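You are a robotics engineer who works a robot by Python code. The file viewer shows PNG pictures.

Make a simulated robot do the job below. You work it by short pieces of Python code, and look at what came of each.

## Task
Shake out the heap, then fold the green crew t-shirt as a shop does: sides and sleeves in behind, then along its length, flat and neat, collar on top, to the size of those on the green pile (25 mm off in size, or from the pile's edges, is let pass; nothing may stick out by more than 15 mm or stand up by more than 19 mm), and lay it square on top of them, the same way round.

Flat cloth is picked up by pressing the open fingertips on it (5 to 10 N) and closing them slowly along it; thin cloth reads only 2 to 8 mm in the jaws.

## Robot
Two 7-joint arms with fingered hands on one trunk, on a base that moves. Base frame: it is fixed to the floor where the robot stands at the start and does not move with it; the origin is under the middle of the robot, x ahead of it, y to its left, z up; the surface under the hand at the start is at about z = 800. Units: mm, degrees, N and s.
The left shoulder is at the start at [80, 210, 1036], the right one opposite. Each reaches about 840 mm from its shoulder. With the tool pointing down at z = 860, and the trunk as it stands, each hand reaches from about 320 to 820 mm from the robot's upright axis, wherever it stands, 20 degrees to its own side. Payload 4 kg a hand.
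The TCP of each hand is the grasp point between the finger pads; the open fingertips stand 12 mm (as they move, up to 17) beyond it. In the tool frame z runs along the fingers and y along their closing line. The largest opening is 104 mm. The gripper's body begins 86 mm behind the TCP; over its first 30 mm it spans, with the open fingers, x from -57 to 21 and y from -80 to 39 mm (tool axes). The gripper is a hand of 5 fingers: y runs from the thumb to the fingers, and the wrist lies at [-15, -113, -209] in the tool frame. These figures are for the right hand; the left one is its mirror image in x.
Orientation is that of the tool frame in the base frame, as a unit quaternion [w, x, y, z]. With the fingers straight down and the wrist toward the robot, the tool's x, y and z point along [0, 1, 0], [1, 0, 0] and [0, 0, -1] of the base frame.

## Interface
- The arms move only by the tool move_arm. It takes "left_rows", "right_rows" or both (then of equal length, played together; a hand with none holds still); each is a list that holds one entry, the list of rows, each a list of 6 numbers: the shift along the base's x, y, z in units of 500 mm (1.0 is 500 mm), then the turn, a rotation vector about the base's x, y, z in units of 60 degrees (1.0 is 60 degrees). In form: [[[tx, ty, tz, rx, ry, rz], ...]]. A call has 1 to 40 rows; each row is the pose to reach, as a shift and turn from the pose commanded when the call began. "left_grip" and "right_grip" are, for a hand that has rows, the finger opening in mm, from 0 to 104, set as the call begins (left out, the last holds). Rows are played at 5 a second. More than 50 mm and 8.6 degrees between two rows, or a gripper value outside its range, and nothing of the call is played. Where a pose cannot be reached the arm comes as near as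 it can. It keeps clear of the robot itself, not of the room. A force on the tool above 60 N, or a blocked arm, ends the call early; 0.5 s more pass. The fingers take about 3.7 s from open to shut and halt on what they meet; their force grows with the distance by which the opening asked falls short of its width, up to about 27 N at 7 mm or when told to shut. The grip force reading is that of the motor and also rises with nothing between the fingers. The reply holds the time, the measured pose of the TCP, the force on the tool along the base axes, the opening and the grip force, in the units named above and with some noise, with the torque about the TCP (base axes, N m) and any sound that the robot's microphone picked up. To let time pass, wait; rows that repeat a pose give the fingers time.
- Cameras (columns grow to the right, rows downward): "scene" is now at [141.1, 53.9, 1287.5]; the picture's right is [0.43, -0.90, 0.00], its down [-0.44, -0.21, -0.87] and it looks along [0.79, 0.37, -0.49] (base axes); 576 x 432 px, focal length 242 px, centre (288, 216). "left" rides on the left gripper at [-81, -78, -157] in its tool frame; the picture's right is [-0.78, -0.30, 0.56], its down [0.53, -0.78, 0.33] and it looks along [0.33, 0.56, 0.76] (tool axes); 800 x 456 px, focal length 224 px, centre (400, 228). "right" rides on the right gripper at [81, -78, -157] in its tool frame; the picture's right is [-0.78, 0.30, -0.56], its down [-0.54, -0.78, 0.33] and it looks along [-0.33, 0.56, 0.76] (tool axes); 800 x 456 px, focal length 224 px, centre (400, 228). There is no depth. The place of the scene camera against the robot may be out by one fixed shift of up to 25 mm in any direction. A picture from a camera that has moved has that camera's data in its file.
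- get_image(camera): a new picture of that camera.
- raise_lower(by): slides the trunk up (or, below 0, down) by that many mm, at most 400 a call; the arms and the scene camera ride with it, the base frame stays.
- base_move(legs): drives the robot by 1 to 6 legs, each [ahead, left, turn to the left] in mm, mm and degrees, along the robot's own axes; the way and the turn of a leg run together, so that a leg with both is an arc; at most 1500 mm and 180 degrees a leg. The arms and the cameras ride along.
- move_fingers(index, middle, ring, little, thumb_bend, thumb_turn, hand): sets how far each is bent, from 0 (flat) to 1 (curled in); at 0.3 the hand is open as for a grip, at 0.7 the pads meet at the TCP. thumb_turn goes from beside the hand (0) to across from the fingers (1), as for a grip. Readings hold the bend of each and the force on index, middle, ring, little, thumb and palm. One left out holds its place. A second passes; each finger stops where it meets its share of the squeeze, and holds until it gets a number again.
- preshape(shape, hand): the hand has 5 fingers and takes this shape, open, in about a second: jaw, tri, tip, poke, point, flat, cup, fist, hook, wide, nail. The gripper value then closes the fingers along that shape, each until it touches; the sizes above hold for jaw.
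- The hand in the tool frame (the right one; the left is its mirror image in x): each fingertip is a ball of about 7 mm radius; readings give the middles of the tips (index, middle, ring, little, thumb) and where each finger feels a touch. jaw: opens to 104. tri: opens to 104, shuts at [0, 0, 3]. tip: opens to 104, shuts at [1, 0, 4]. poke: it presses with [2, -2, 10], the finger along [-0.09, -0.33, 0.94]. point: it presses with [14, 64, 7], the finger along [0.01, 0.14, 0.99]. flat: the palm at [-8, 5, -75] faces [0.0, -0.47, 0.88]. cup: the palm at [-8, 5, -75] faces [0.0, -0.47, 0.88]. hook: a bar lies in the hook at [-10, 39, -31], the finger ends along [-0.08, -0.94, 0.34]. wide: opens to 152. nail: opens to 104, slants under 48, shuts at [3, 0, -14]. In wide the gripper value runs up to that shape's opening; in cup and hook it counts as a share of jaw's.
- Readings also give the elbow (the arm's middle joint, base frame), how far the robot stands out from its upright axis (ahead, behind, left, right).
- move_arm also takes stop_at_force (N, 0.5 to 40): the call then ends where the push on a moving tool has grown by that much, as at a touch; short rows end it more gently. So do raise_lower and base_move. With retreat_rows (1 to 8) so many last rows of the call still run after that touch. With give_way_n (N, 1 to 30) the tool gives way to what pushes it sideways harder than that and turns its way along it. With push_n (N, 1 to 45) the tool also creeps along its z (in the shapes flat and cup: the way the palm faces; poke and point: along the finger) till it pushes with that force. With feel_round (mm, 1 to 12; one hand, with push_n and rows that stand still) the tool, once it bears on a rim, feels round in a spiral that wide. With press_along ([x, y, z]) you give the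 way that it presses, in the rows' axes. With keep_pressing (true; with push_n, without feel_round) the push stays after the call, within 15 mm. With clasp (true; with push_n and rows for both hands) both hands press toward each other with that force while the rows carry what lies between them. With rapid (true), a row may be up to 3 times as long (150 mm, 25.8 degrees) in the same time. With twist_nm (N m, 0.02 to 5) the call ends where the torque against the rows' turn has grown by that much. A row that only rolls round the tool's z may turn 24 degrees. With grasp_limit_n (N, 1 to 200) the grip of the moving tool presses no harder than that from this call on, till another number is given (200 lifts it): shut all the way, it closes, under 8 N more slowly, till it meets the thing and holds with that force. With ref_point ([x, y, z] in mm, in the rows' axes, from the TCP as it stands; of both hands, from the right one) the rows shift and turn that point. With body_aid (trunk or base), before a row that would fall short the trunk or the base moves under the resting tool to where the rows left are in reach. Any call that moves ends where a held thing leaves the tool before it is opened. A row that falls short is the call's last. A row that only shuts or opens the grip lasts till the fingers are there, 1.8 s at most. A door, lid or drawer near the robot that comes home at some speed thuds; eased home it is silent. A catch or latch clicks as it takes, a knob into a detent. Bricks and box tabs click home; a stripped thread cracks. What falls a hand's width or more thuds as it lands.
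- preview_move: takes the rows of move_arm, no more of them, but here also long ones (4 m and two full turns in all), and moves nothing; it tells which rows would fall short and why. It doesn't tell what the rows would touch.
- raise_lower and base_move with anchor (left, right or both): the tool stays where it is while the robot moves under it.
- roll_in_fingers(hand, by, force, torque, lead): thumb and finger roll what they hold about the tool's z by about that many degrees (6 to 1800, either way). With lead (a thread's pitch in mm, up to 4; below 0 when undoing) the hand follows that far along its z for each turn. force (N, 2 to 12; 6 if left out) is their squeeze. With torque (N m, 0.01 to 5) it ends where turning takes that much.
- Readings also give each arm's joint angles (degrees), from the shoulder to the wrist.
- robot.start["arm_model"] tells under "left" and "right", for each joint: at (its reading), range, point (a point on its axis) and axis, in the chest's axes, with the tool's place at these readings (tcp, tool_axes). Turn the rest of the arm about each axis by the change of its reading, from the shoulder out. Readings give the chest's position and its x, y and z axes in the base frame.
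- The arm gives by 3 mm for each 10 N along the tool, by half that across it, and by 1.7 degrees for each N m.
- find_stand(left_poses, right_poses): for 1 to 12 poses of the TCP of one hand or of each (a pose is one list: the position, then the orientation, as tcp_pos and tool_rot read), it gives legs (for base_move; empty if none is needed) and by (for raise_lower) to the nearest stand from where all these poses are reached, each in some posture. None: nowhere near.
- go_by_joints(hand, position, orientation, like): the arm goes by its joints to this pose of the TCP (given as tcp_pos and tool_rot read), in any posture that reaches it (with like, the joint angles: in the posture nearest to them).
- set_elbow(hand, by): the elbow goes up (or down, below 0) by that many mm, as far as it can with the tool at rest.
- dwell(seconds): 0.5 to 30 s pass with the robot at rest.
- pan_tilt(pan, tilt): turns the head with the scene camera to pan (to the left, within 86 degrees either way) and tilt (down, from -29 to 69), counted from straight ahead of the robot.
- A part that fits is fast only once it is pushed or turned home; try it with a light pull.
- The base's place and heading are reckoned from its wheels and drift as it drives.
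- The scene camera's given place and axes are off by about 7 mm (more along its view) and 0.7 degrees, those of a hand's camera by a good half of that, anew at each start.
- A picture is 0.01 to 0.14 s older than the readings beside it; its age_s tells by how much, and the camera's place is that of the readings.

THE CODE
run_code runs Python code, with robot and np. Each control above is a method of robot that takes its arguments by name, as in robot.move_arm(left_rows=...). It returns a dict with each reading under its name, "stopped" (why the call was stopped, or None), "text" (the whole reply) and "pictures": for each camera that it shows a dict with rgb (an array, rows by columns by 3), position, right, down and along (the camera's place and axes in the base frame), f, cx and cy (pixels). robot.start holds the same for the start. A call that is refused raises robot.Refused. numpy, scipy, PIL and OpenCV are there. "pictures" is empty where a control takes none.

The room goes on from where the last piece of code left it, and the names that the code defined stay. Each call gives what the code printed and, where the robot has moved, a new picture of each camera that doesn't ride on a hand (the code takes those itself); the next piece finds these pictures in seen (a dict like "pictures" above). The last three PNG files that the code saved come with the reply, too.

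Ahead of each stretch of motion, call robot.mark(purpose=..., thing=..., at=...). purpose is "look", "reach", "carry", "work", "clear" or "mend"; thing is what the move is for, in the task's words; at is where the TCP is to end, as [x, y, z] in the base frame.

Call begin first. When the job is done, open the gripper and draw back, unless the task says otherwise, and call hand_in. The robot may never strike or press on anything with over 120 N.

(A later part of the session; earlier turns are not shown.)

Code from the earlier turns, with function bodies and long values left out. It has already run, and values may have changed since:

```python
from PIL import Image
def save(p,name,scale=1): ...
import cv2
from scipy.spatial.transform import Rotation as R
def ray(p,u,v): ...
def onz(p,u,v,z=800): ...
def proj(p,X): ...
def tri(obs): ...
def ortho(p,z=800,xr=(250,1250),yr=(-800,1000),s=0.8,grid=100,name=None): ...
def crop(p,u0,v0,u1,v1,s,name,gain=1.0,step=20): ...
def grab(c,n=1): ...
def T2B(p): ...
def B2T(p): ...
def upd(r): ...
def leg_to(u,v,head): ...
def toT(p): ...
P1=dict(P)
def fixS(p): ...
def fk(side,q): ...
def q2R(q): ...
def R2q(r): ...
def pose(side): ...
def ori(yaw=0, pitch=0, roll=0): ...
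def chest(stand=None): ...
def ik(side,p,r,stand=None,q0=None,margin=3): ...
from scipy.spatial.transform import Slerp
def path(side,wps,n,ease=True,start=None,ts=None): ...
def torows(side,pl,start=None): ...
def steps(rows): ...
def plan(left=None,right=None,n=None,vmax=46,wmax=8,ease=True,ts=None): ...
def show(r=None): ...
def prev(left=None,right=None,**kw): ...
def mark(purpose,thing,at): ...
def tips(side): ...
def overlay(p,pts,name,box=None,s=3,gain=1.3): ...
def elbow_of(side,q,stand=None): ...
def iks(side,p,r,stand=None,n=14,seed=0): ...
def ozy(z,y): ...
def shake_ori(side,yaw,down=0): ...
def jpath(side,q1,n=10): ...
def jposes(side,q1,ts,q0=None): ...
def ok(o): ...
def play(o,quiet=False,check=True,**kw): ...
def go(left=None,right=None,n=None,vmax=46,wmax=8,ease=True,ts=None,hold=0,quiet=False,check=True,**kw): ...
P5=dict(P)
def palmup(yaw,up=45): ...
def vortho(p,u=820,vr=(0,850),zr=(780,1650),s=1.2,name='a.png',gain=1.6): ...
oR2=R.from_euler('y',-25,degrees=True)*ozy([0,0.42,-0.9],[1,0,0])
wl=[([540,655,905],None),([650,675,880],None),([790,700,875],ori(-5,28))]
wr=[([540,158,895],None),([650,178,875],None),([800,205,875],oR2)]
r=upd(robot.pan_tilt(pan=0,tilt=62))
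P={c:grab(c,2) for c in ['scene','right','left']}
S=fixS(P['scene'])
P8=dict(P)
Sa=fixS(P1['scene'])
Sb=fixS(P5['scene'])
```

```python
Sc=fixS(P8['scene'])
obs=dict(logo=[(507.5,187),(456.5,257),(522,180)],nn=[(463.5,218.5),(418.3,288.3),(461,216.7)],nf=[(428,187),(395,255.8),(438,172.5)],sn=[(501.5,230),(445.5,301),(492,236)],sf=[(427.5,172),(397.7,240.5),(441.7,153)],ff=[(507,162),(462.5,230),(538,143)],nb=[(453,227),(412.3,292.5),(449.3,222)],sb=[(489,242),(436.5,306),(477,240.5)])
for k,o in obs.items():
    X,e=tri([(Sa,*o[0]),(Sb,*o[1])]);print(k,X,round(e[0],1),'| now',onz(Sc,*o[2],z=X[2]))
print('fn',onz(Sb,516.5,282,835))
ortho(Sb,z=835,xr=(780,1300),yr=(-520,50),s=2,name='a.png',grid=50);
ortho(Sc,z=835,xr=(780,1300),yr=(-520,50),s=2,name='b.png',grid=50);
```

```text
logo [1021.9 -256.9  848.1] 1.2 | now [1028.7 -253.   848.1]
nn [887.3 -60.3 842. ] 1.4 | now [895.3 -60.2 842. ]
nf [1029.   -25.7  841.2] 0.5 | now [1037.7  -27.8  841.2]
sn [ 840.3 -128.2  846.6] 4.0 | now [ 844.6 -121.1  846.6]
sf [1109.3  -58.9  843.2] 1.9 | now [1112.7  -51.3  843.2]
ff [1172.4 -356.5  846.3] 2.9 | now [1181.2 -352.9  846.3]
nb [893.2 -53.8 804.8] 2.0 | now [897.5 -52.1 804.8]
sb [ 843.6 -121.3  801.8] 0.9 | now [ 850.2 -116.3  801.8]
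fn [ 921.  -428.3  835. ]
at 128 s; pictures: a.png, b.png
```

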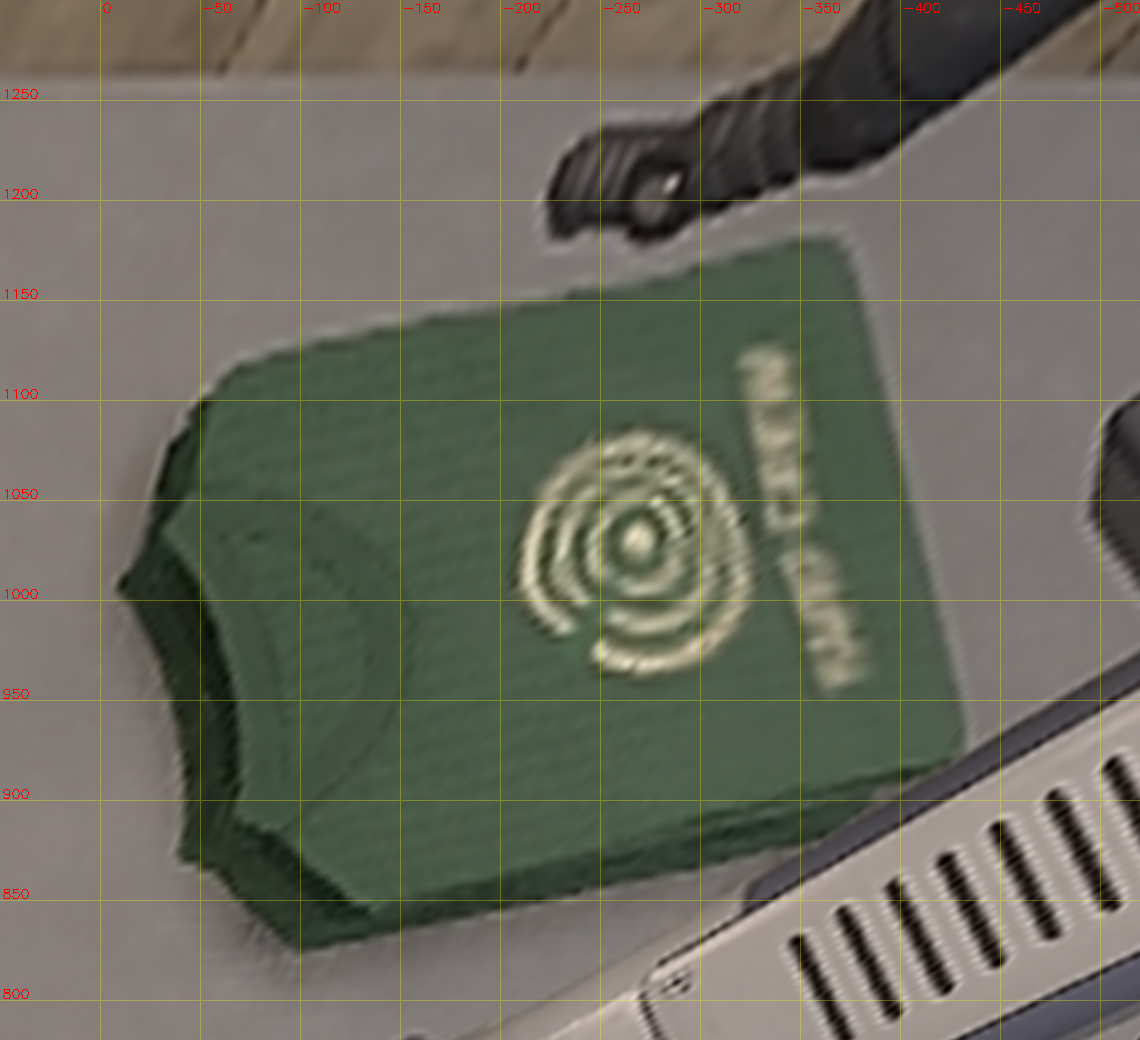

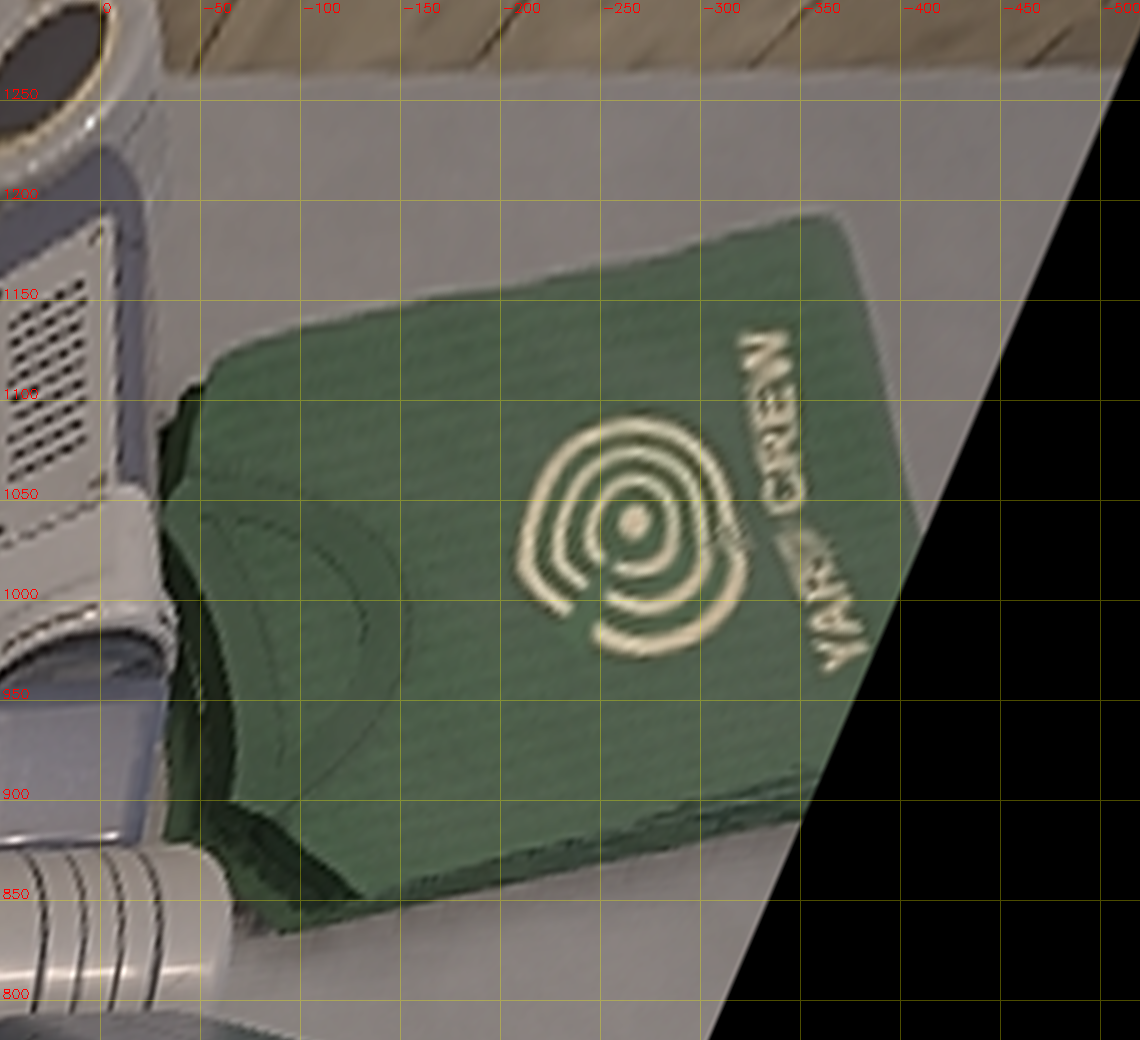

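```python
mark('work','t-shirt: lay it flat on the table',[1216,223,832])
r=go(left=[([1163,716,826],None)],right=[([1216,223,832],None)],n=4)
P={c:grab(c,2) for c in ['scene','right','left']};P9=dict(P)
S=fixS(P['scene'])
ortho(S,z=806,xr=(500,1320),yr=(50,850),s=1.5,name='a.png',grid=50)
crop(P['right'],0,100,500,456,2.4,'b.png',1.5,50);crop(P['left'],300,0,800,456,2,'c.png',1.5,50)
```

```text
t 129.0 stopped None
left [1163.1  716.6  825.8] z [0.47, 0.0, -0.88] y [0.88, 0.01, 0.47] F [ 0.3  1.  -0.4] open 0.0 grip 27.2 ff [0.0, 0.0, 0.0, 0.0, 0.0, 0.1] q [24.0, 50.0, -34.0, 33.0, 62.0, -17.0, -40.0]
right [1216.5  223.5  831.8] z [0.34, 0.46, -0.82] y [0.9, 0.08, 0.42] F [-1.1  2.2  2.8] open 0.0 grip 26.4 ff [0.0, 0.0, 0.0, 0.0, 0.0, 0.1] q [11.0, 52.0, -4.0, 24.0, 70.0, -30.0, -53.0]
chest [ 427.9  346.1 1206.2]
["left joints allow a turn about the tool's z of: [0.0, 0.0]", "right joints allow a turn about the tool's z of: [0.0, -10.0]"]
at 129 s; pictures: scene, a.png, b.png, c.png
```

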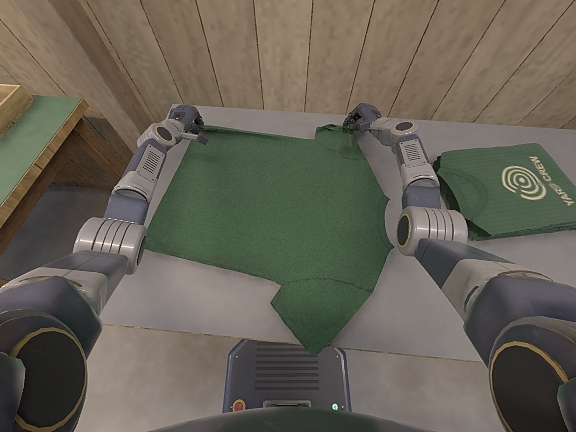

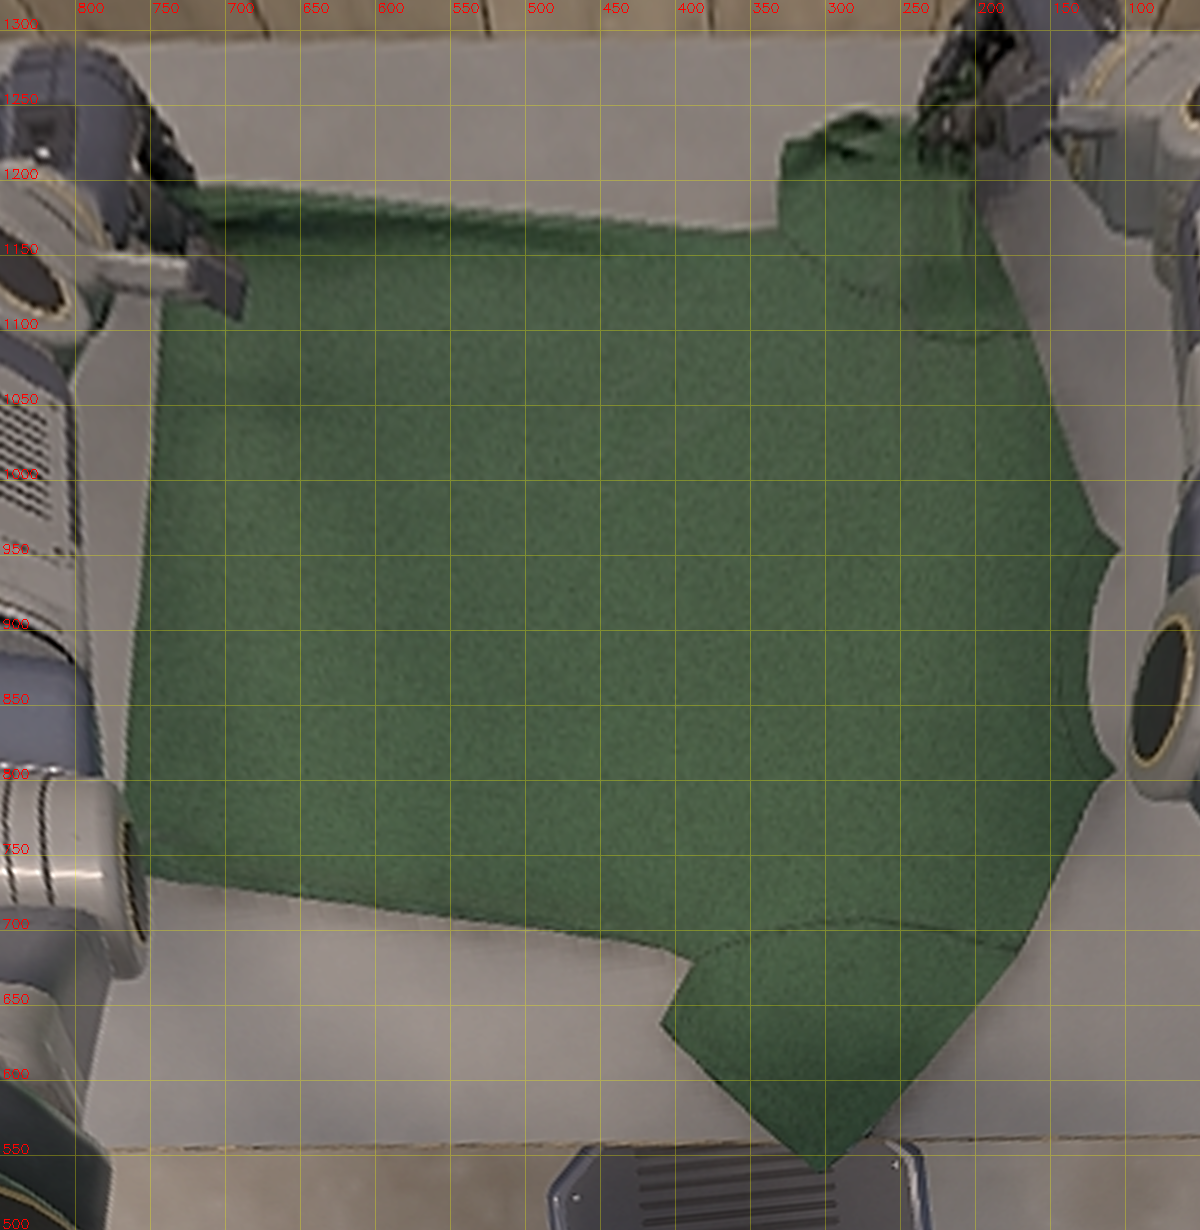

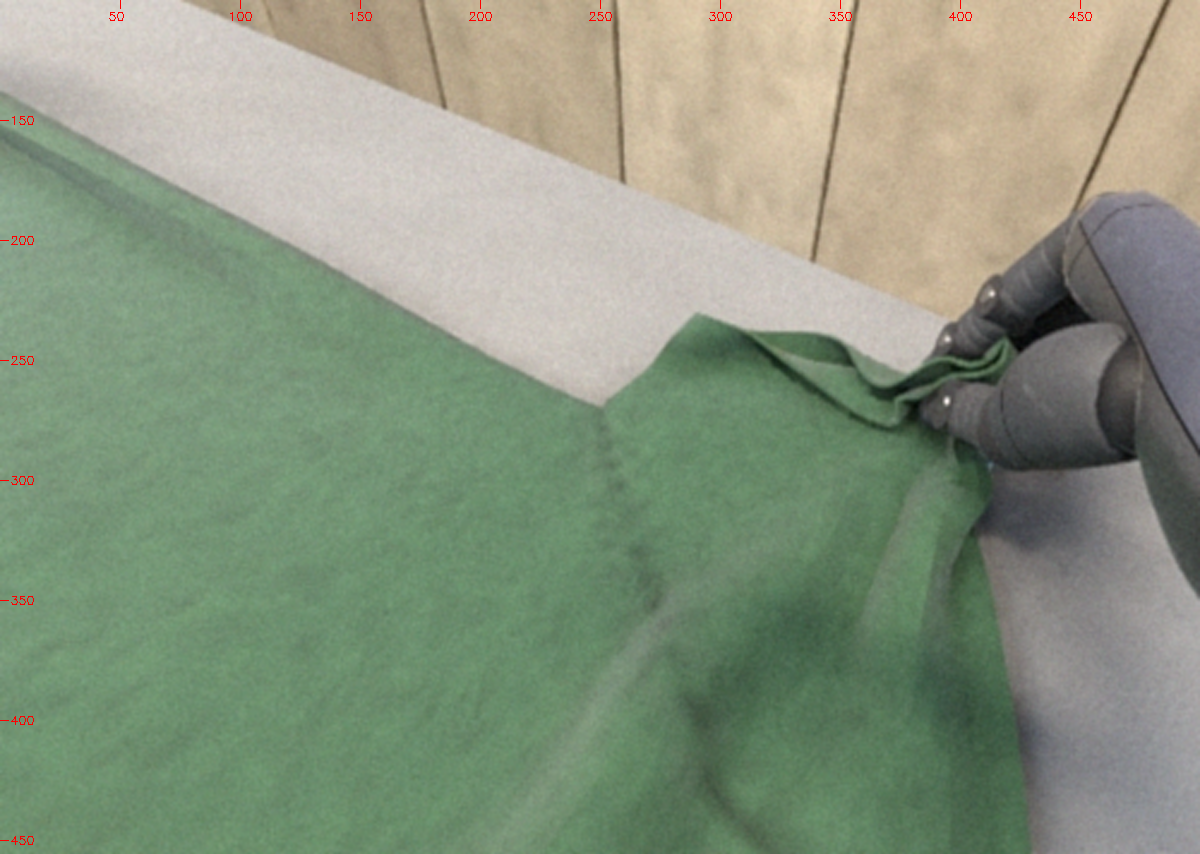

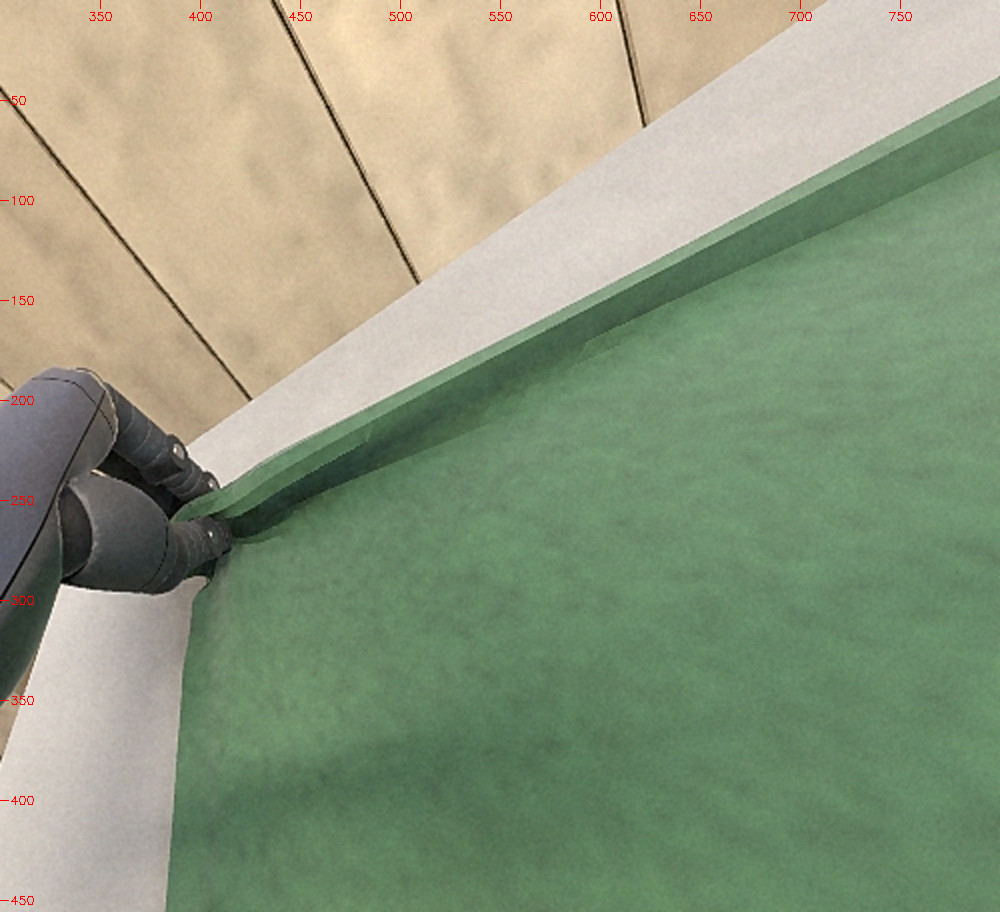

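```python
def arc(p0,p1,h,r0,r1,n,rot_from=0.0):
    p0=np.array(p0,float);p1=np.array(p1,float);sl=Slerp([0,1],R.concatenate([r0,r1]));out=[]
    for i in range(1,n+1):
        x=i/n;s=0.55*x+0.45*(1-np.cos(np.pi*x))/2
        k=0.5*s+0.5*(1-np.cos(np.pi*s))/2
        out.append((p0+(p1-p0)*k+[0,0,h*np.sin(np.pi*s)],sl(np.clip((k-rot_from)/(1-rot_from),0,1))))
    return out
pl,rl=pose('left');pr,rr=pose('right')
a=arc(pl,[1046,733,832],48,rl,ori(-8,38),20);b=arc(pr,[862,276,836],125,rr,ori(42,38),20)
print([round(np.linalg.norm(x[0]-y[0])) for x,y in zip(a,b)])
o=dict(left_rows=[torows('left',a)],right_rows=[torows('right',b)]);print(steps(o['right_rows'][0]))
mark('work','t-shirt: fold the far side and sleeve in',b[-1][0])
r=play(o)
P={c:grab(c,2) for c in ['scene','right','left']};P10=dict(P)
S=fixS(P['scene'])
def drawT(name,lines,xr,yr,s):
    im=np.array(Image.open(name))
    for ln in lines:
        q=[(int((yr[1]-v)*s),int((xr[1]-u)*s)) for u,v in ln]
        for x,y in zip(q[:-1],q[1:]): cv2.line(im,x,y,(255,0,255),1)
    Image.fromarray(im).save(name)
uc=lambda v:881+0.144*(v-105)
LN=[[(uc(80)+d,80),(uc(800)+d,800)] for d in(-138.5,0,138.5)]
def top(p,name,z=810,xr=(500,1250),yr=(50,850),s=1.5,lines=None,gain=1.4):
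    q=dict(p);q['rgb']=np.clip(p['rgb']*gain,0,255).astype(np.uint8)
    ortho(q,z=z,xr=xr,yr=yr,s=s,name=name,grid=50)
    if lines: drawT(name,lines,xr,yr,s)
top(S,'a.png',lines=LN)
crop(P['right'],0,0,800,456,1.5,'b.png',1.5,50);crop(P['left'],0,0,800,456,1.5,'c.png',1.5,50)
```

```text
[495, 494, 493, 492, 491, 490, 489, 488, 487, 486, 486, 486, 487, 487, 488, 489, 490, 491, 492, 493]
(np.float64(28.897208783734076), np.float64(2.7409442970900875))
t 133.6 stopped None
left [1045.6  732.1  832.5] z [0.61, -0.08, -0.79] y [0.78, -0.11, 0.62] F [ 1.5  0.6 -1.5] open 0.0 grip 27.0 ff [0.0, 0.0, 0.0, 0.0, 0.1, 0.1] q [47.0, 28.0, -35.0, 62.0, 84.0, -31.0, -74.0]
right [860.7 276.  836.3] z [0.46, 0.41, -0.79] y [0.59, 0.52, 0.61] F [0.7 1.3 2.5] open 0.0 grip 26.5 ff [0.1, 0.1, 0.0, 0.0, 0.1, 0.0] q [28.0, -19.0, -10.0, 106.0, 71.0, -55.0, -83.0]
chest [ 425.8  346.4 1206.6]
["left joints allow a turn about the tool's z of: [130.0, -10.0]", "right joints allow a turn about the tool's z of: [20.0, -280.0]"]
at 134 s; pictures: scene, a.png, b.png, c.png
```

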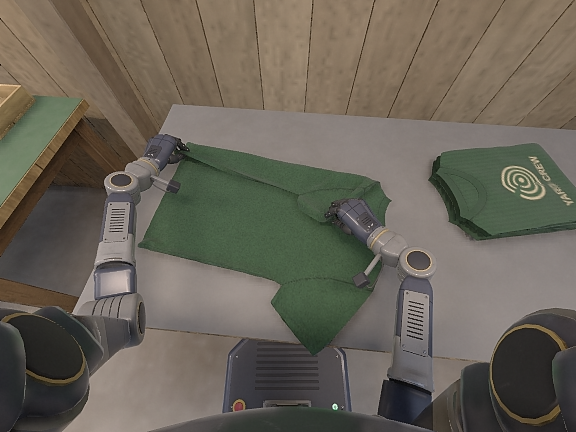

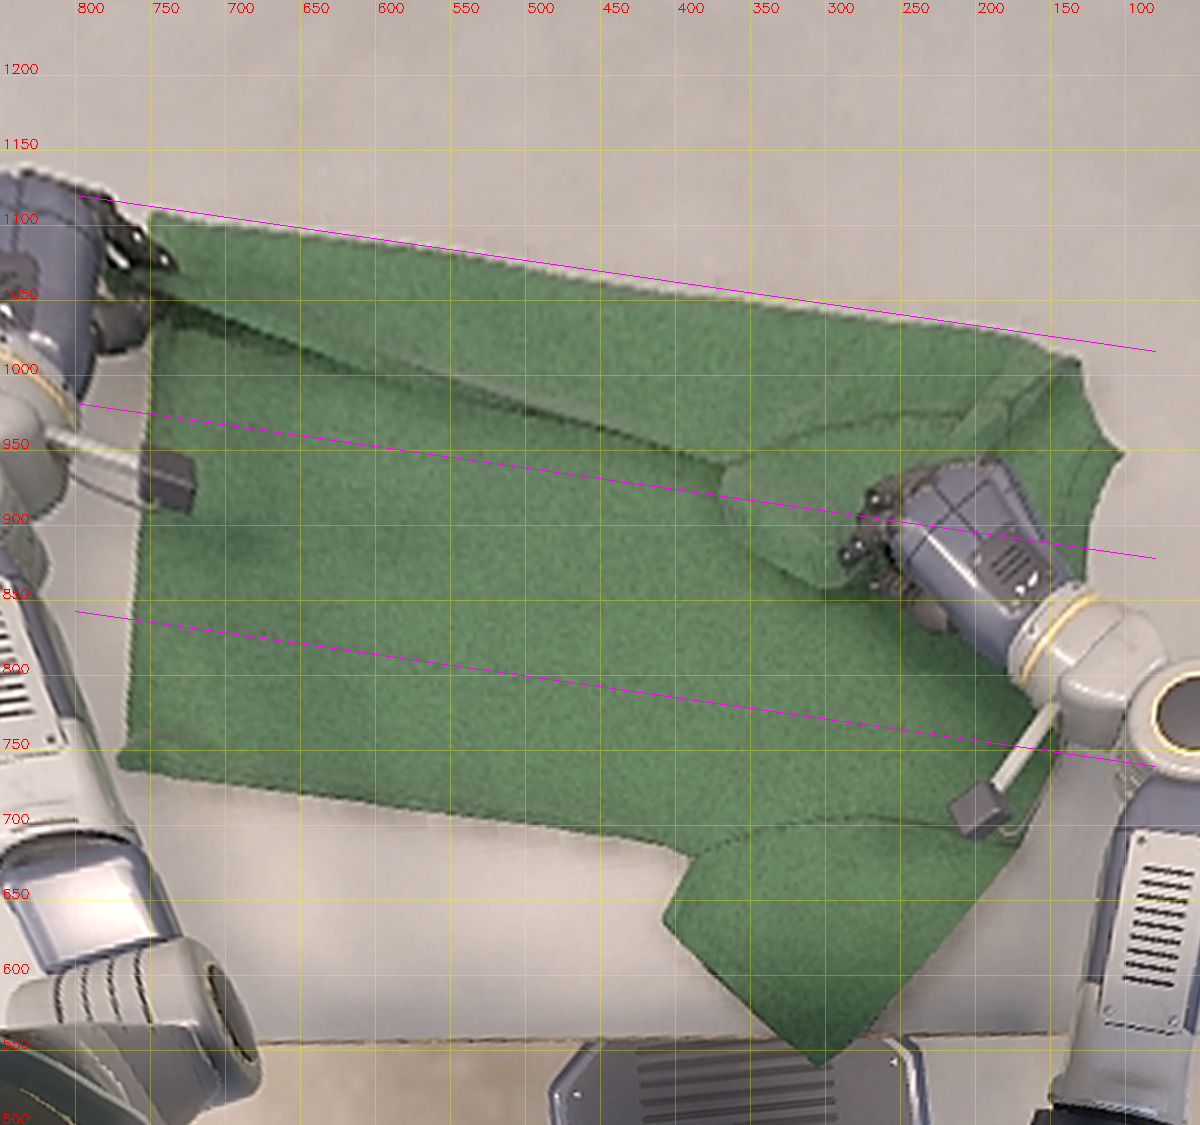

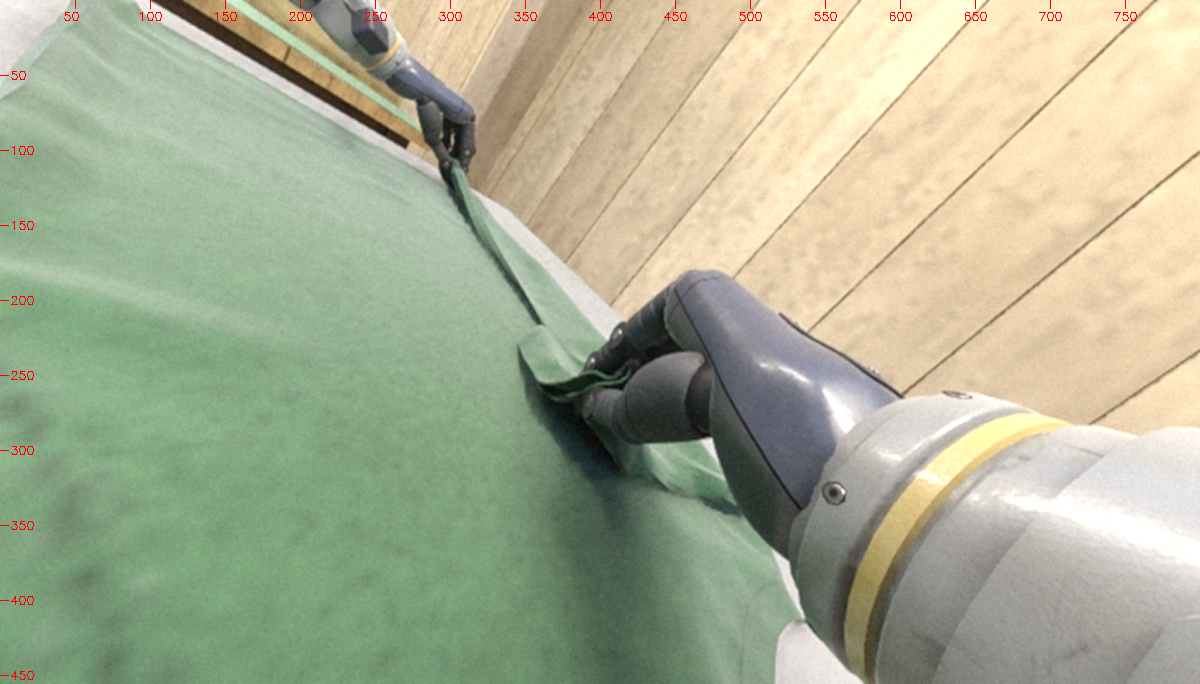

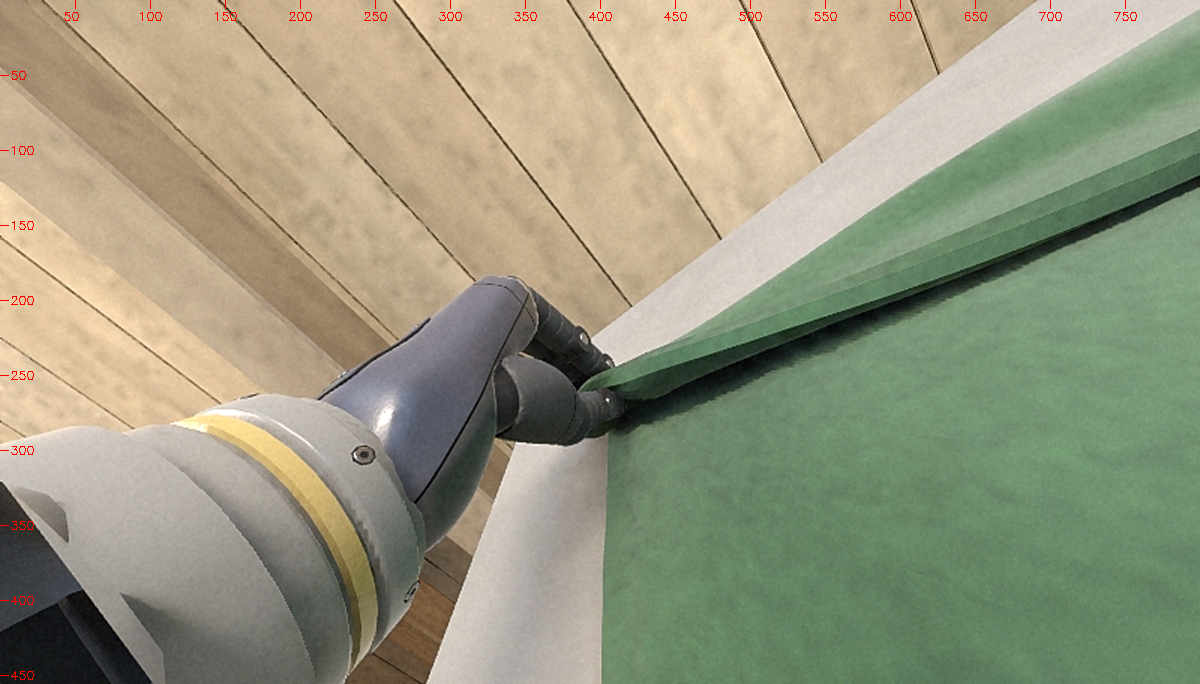

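```python
pl,rl=pose('left');pr,rr=pose('right')
dl=np.array([np.cos(np.radians(-8)),np.sin(np.radians(-8)),0]);dr=np.array([np.cos(np.radians(35)),np.sin(np.radians(35)),0])
wl=[(pl-dl*35+[0,0,10],None),(pl-dl*55+[0,10,75],ori(-8,22))]
wr=[(pr-dr*40+[0,0,12],None),(pr-dr*50+[0,0,80],ori(20,22))]
o=plan(left=wl,right=wr,n=8)
for k in o:o[k][0]=[[0]*6]*2+o[k][0]
mark('clear','t-shirt: far side',wr[-1][0])
r=play(o,left_grip=30,right_grip=30)
P={c:grab(c,2) for c in ['scene','right','left']};P11=dict(P)
S=fixS(P['scene'])
top(S,'a.png',lines=LN)
crop(P['right'],0,0,800,456,1.5,'b.png',1.5,50);crop(P['left'],0,0,800,456,1.5,'c.png',1.5,50)
```

```text
t 137.3 stopped None
left [991.6 750.4 906.7] z [0.37, -0.05, -0.93] y [0.92, -0.12, 0.38] F [ 0.8 -0.1 -1.6] open 32.1 grip 0.0 ff [0.0, 0.0, 0.0, 0.0, 0.1, 0.0] q [54.0, 33.0, -38.0, 82.0, 50.0, -56.0, -33.0]
right [819.9 246.9 916. ] z [0.35, 0.13, -0.93] y [0.87, 0.33, 0.37] F [-0.8  1.2  2.5] open 31.8 grip 0.0 ff [0.0, 0.0, 0.0, 0.0, 0.0, 0.1] q [27.0, -28.0, -23.0, 136.0, 15.0, -56.0, -29.0]
chest [ 425.5  346.6 1206.4]
["left joints allow a turn about the tool's z of: [140.0, -210.0]", "right joints allow a turn about the tool's z of: [0.0, -310.0]"]
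at 137 s; pictures: scene, a.png, b.png, c.png
```

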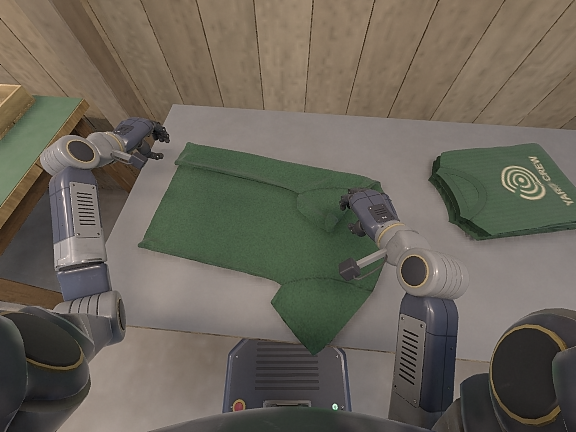

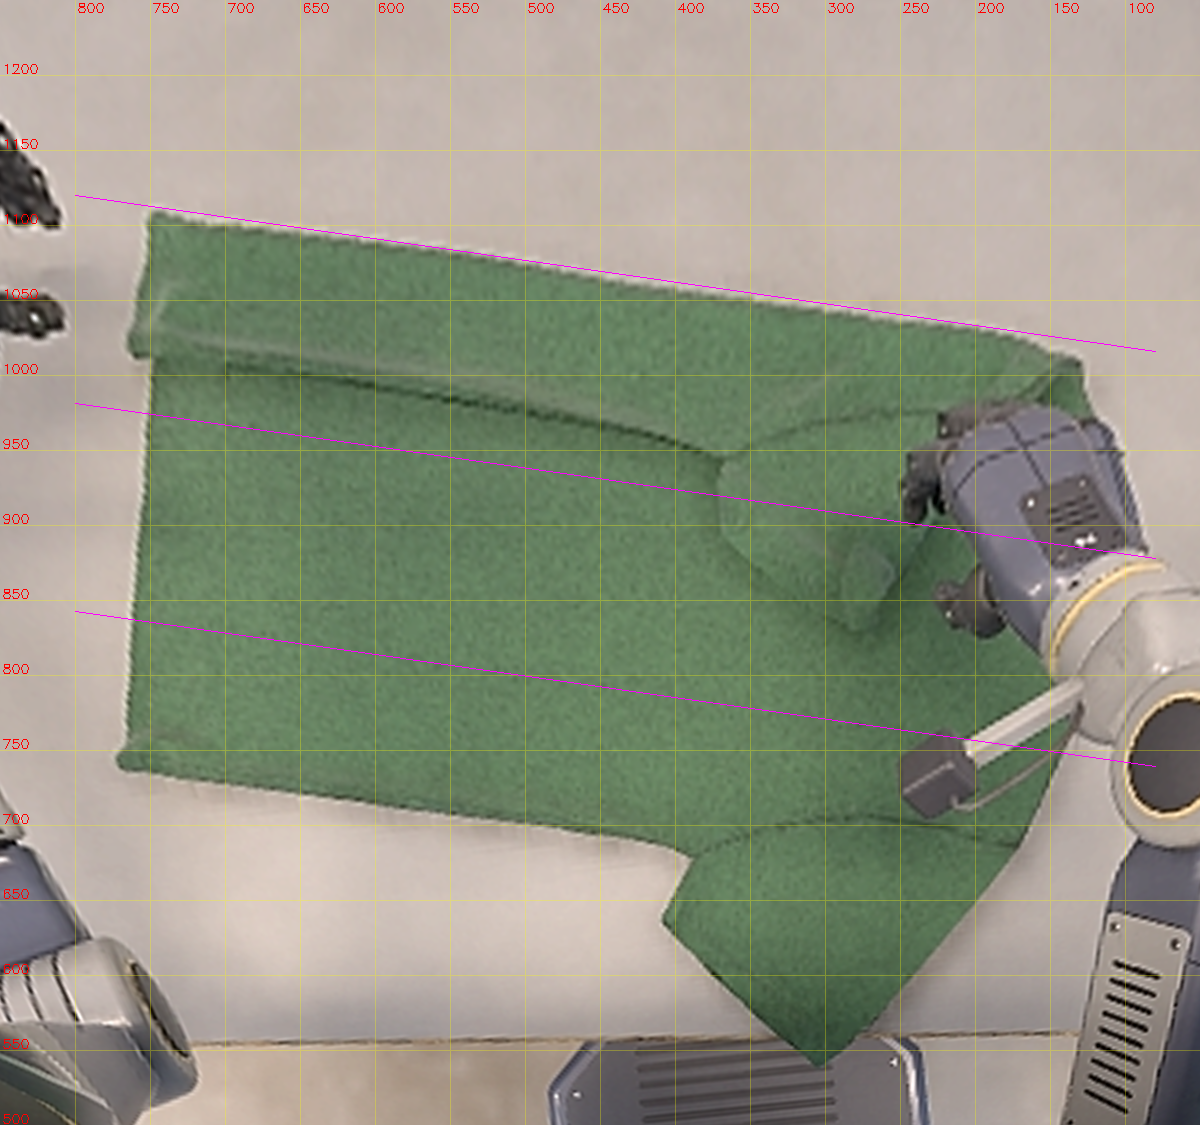

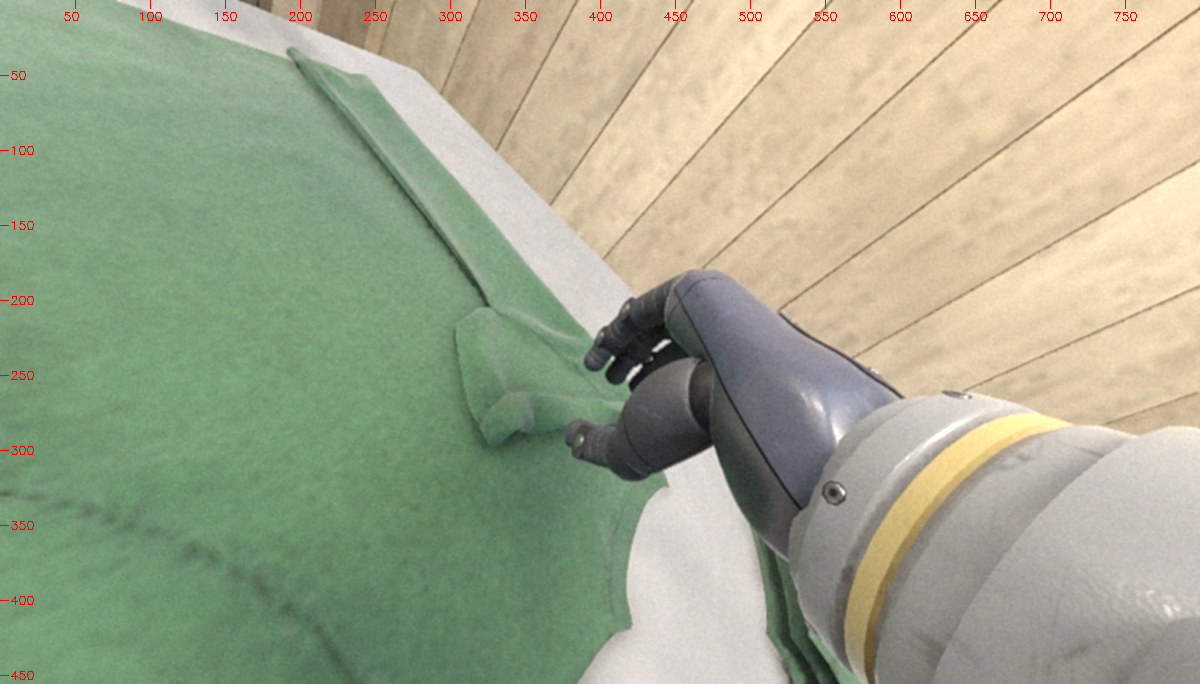

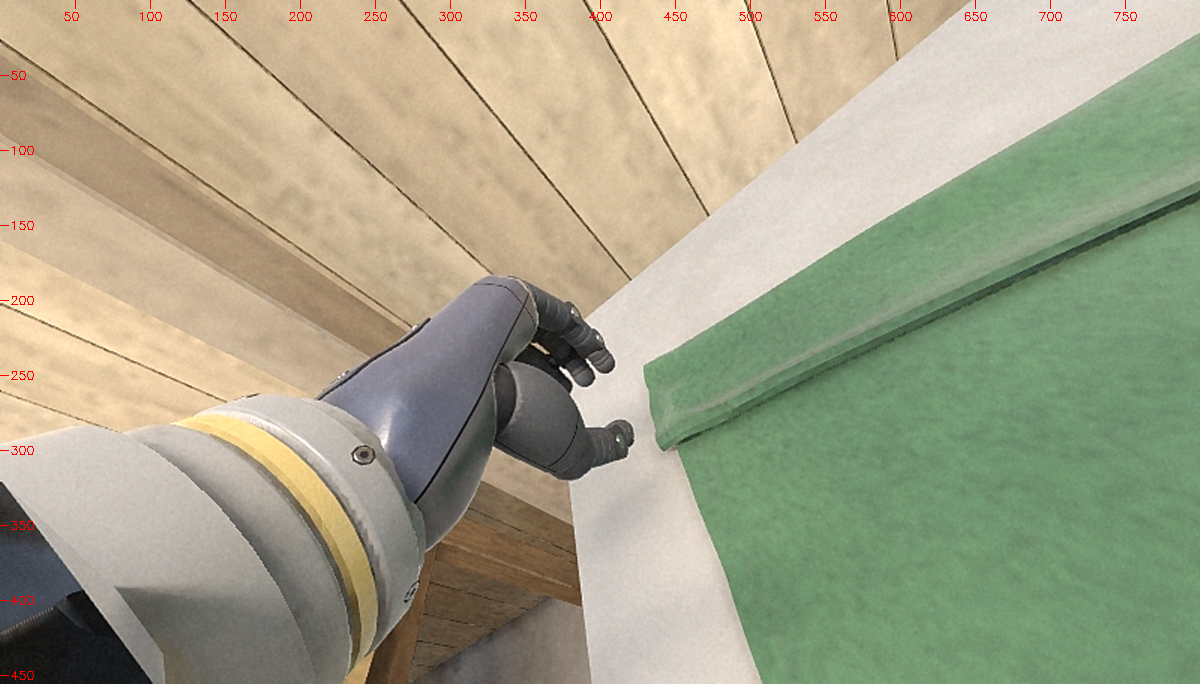

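```python
mark('reach','t-shirt: near hem corner and sleeve',[600,350,916])
r=upd(robot.base_move(legs=[leg_to(185,490,-6)]));show(r)
P={c:grab(c,3) for c in ['scene','right','left']};P12=dict(P)
S=fixS(P['scene'])
top(S,'a.png',z=805,xr=(500,1150),lines=LN)
top(toT(P['left']),'b.png',z=805,xr=(600,1150),yr=(450,900),s=1.5,lines=LN)
top(toT(P['right']),'c.png',z=805,xr=(480,1100),yr=(50,600),s=1.5,lines=LN)
```

```text
t 139.7 stopped None
left [819.6 776.5 907.2] z [0.35, -0.13, -0.93] y [0.88, -0.3, 0.37] F [ 0.4 -0.4  0.9] open 32.1 grip 0.1 ff [0.0, 0.0, 0.1, 0.1, 0.0, 0.1] q [55.0, 33.0, -38.0, 82.0, 50.0, -56.0, -32.0]
right [550.8 317.8 916.3] z [0.37, 0.05, -0.93] y [0.92, 0.14, 0.37] F [0.4 0.3 0.4] open 31.8 grip 0.0 ff [0.1, 0.0, 0.0, 0.0, 0.0, 0.1] q [27.0, -28.0, -23.0, 136.0, 14.0, -56.0, -29.0]
chest [ 184.4  494.9 1206.4]
at 140 s; pictures: scene, a.png, b.png, c.png
```

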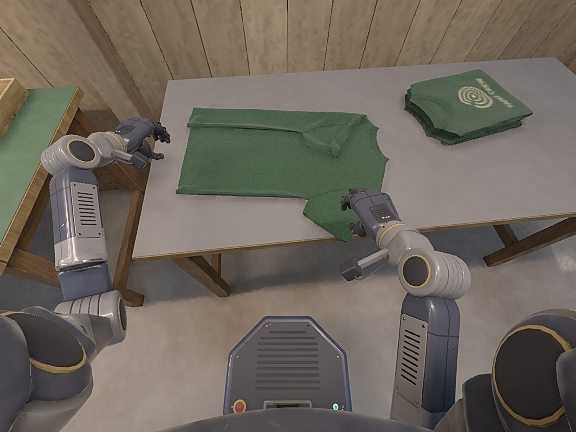

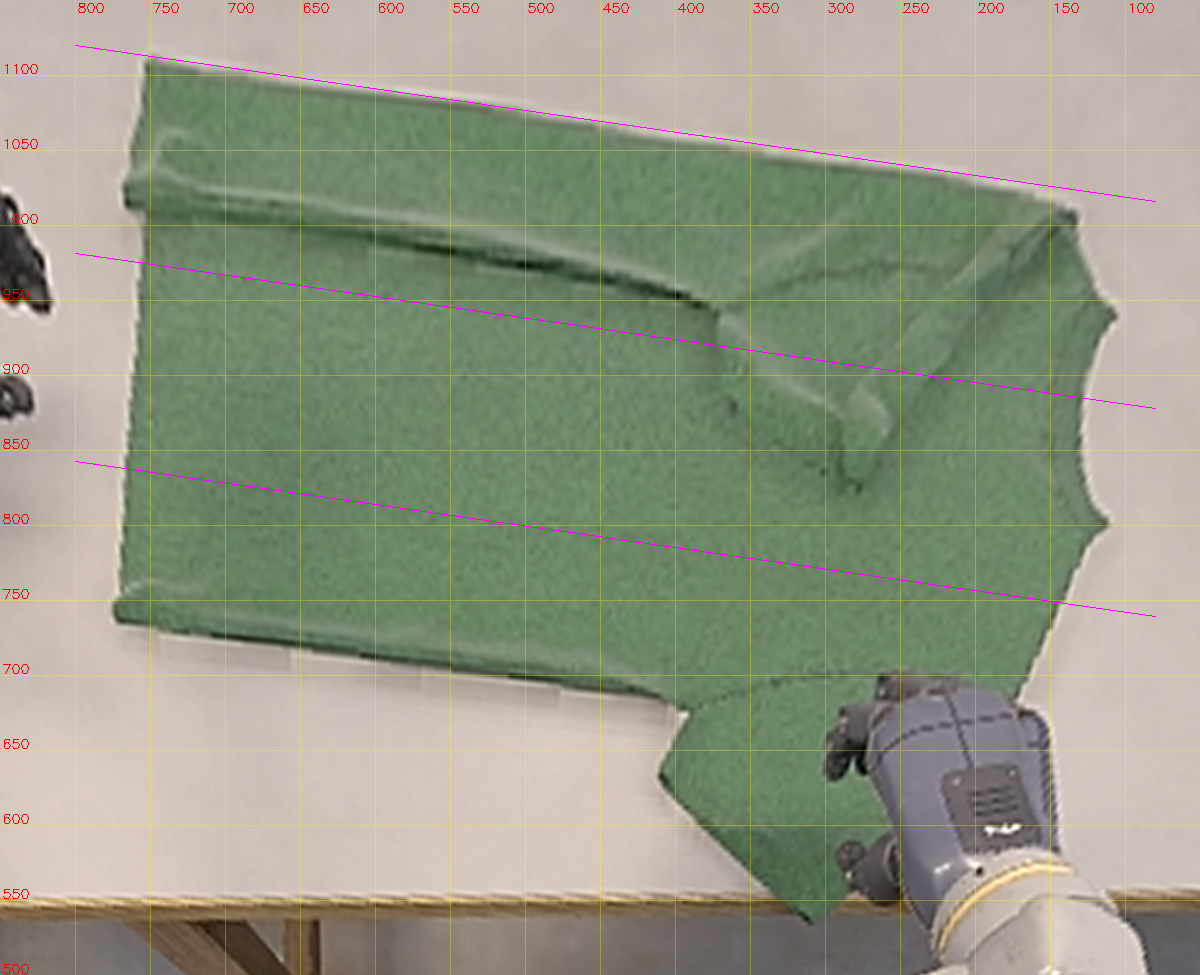

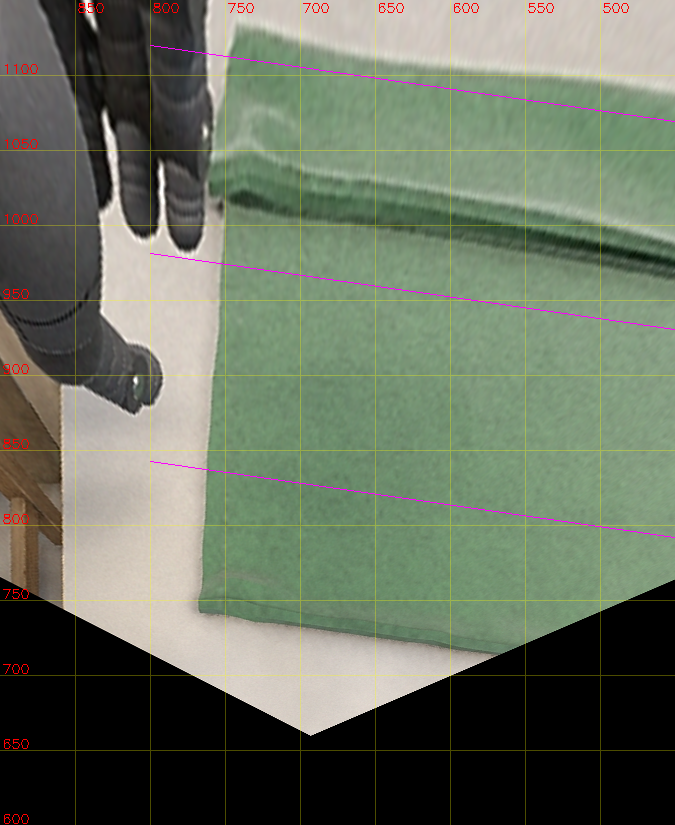

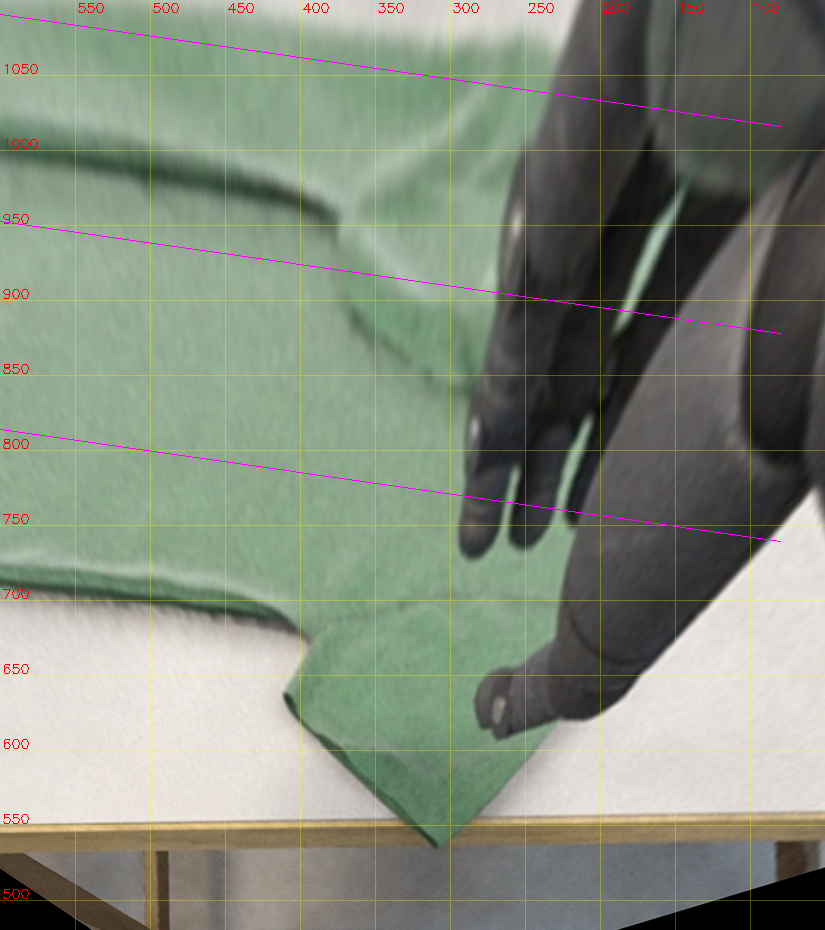

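```python
gl=np.array([752,738,826.]);gr=np.array([582,311,826.])
wl=[(gl+[8,6,35],ori(-8,6)),(gl,ori(-8,4))];wr=[(gr+[-4,0,35],ori(-3,3)),(gr,ori(-5,0))]
mark('reach','t-shirt: near hem corner and sleeve',gr-[0,0,12])
r=go(left=wl,right=wr,vmax=30,left_grip=28,right_grip=30)
P={c:grab(c,1) for c in ['right','left']}
def below(side,z=803):
    t=tips(side);return list(t)+[[a,b,z] for a,b,_ in t]
overlay(toT(P['left']),below('left'),'a.png',(300,170,540,380),4,1.6)
overlay(toT(P['right']),below('right'),'b.png',(260,170,500,380),4,1.6)
print(tips('left'),tips('right'))
```

```text
t 141.9 stopped None
left [753.2 737.4 826.8] z [0.06, -0.01, -1.0] y [0.99, -0.14, 0.07] F [ 1.7 -0.5 -1.5] open 27.5 grip 0.1 ff [0.0, 0.1, 0.0, 0.0, 0.1, 0.1] q [51.0, 22.0, -42.0, 90.0, 22.0, -66.0, -8.0]
right [582.5 310.5 825.7] z [0.0, 0.01, -1.0] y [1.0, -0.08, 0.0] F [ 1.  -0.8  1. ] open 31.8 grip 0.0 ff [0.0, 0.0, 0.2, 0.1, 0.0, 0.0] q [30.0, -7.0, -40.0, 116.0, -8.0, -74.0, 7.0]
chest [ 185.2  494.  1206.4]
["left joints allow a turn about the tool's z of: [160.0, -180.0]", "right joints allow a turn about the tool's z of: [60.0, -230.0]"]
[[773.1 728.5 824.6]
 [776.7 745.9 824.4]
 [778.5 760.5 828.3]
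 [782.5 776.9 840.9]
 [732.7 740.4 822.7]] [[605.5 314.5 821.9]
 [603.2 297.8 821.1]
 [602.4 281.8 825.2]
 [603.2 265.2 837.6]
 [559.5 312.  823. ]]
at 142 s; pictures: scene, a.png, b.png
```

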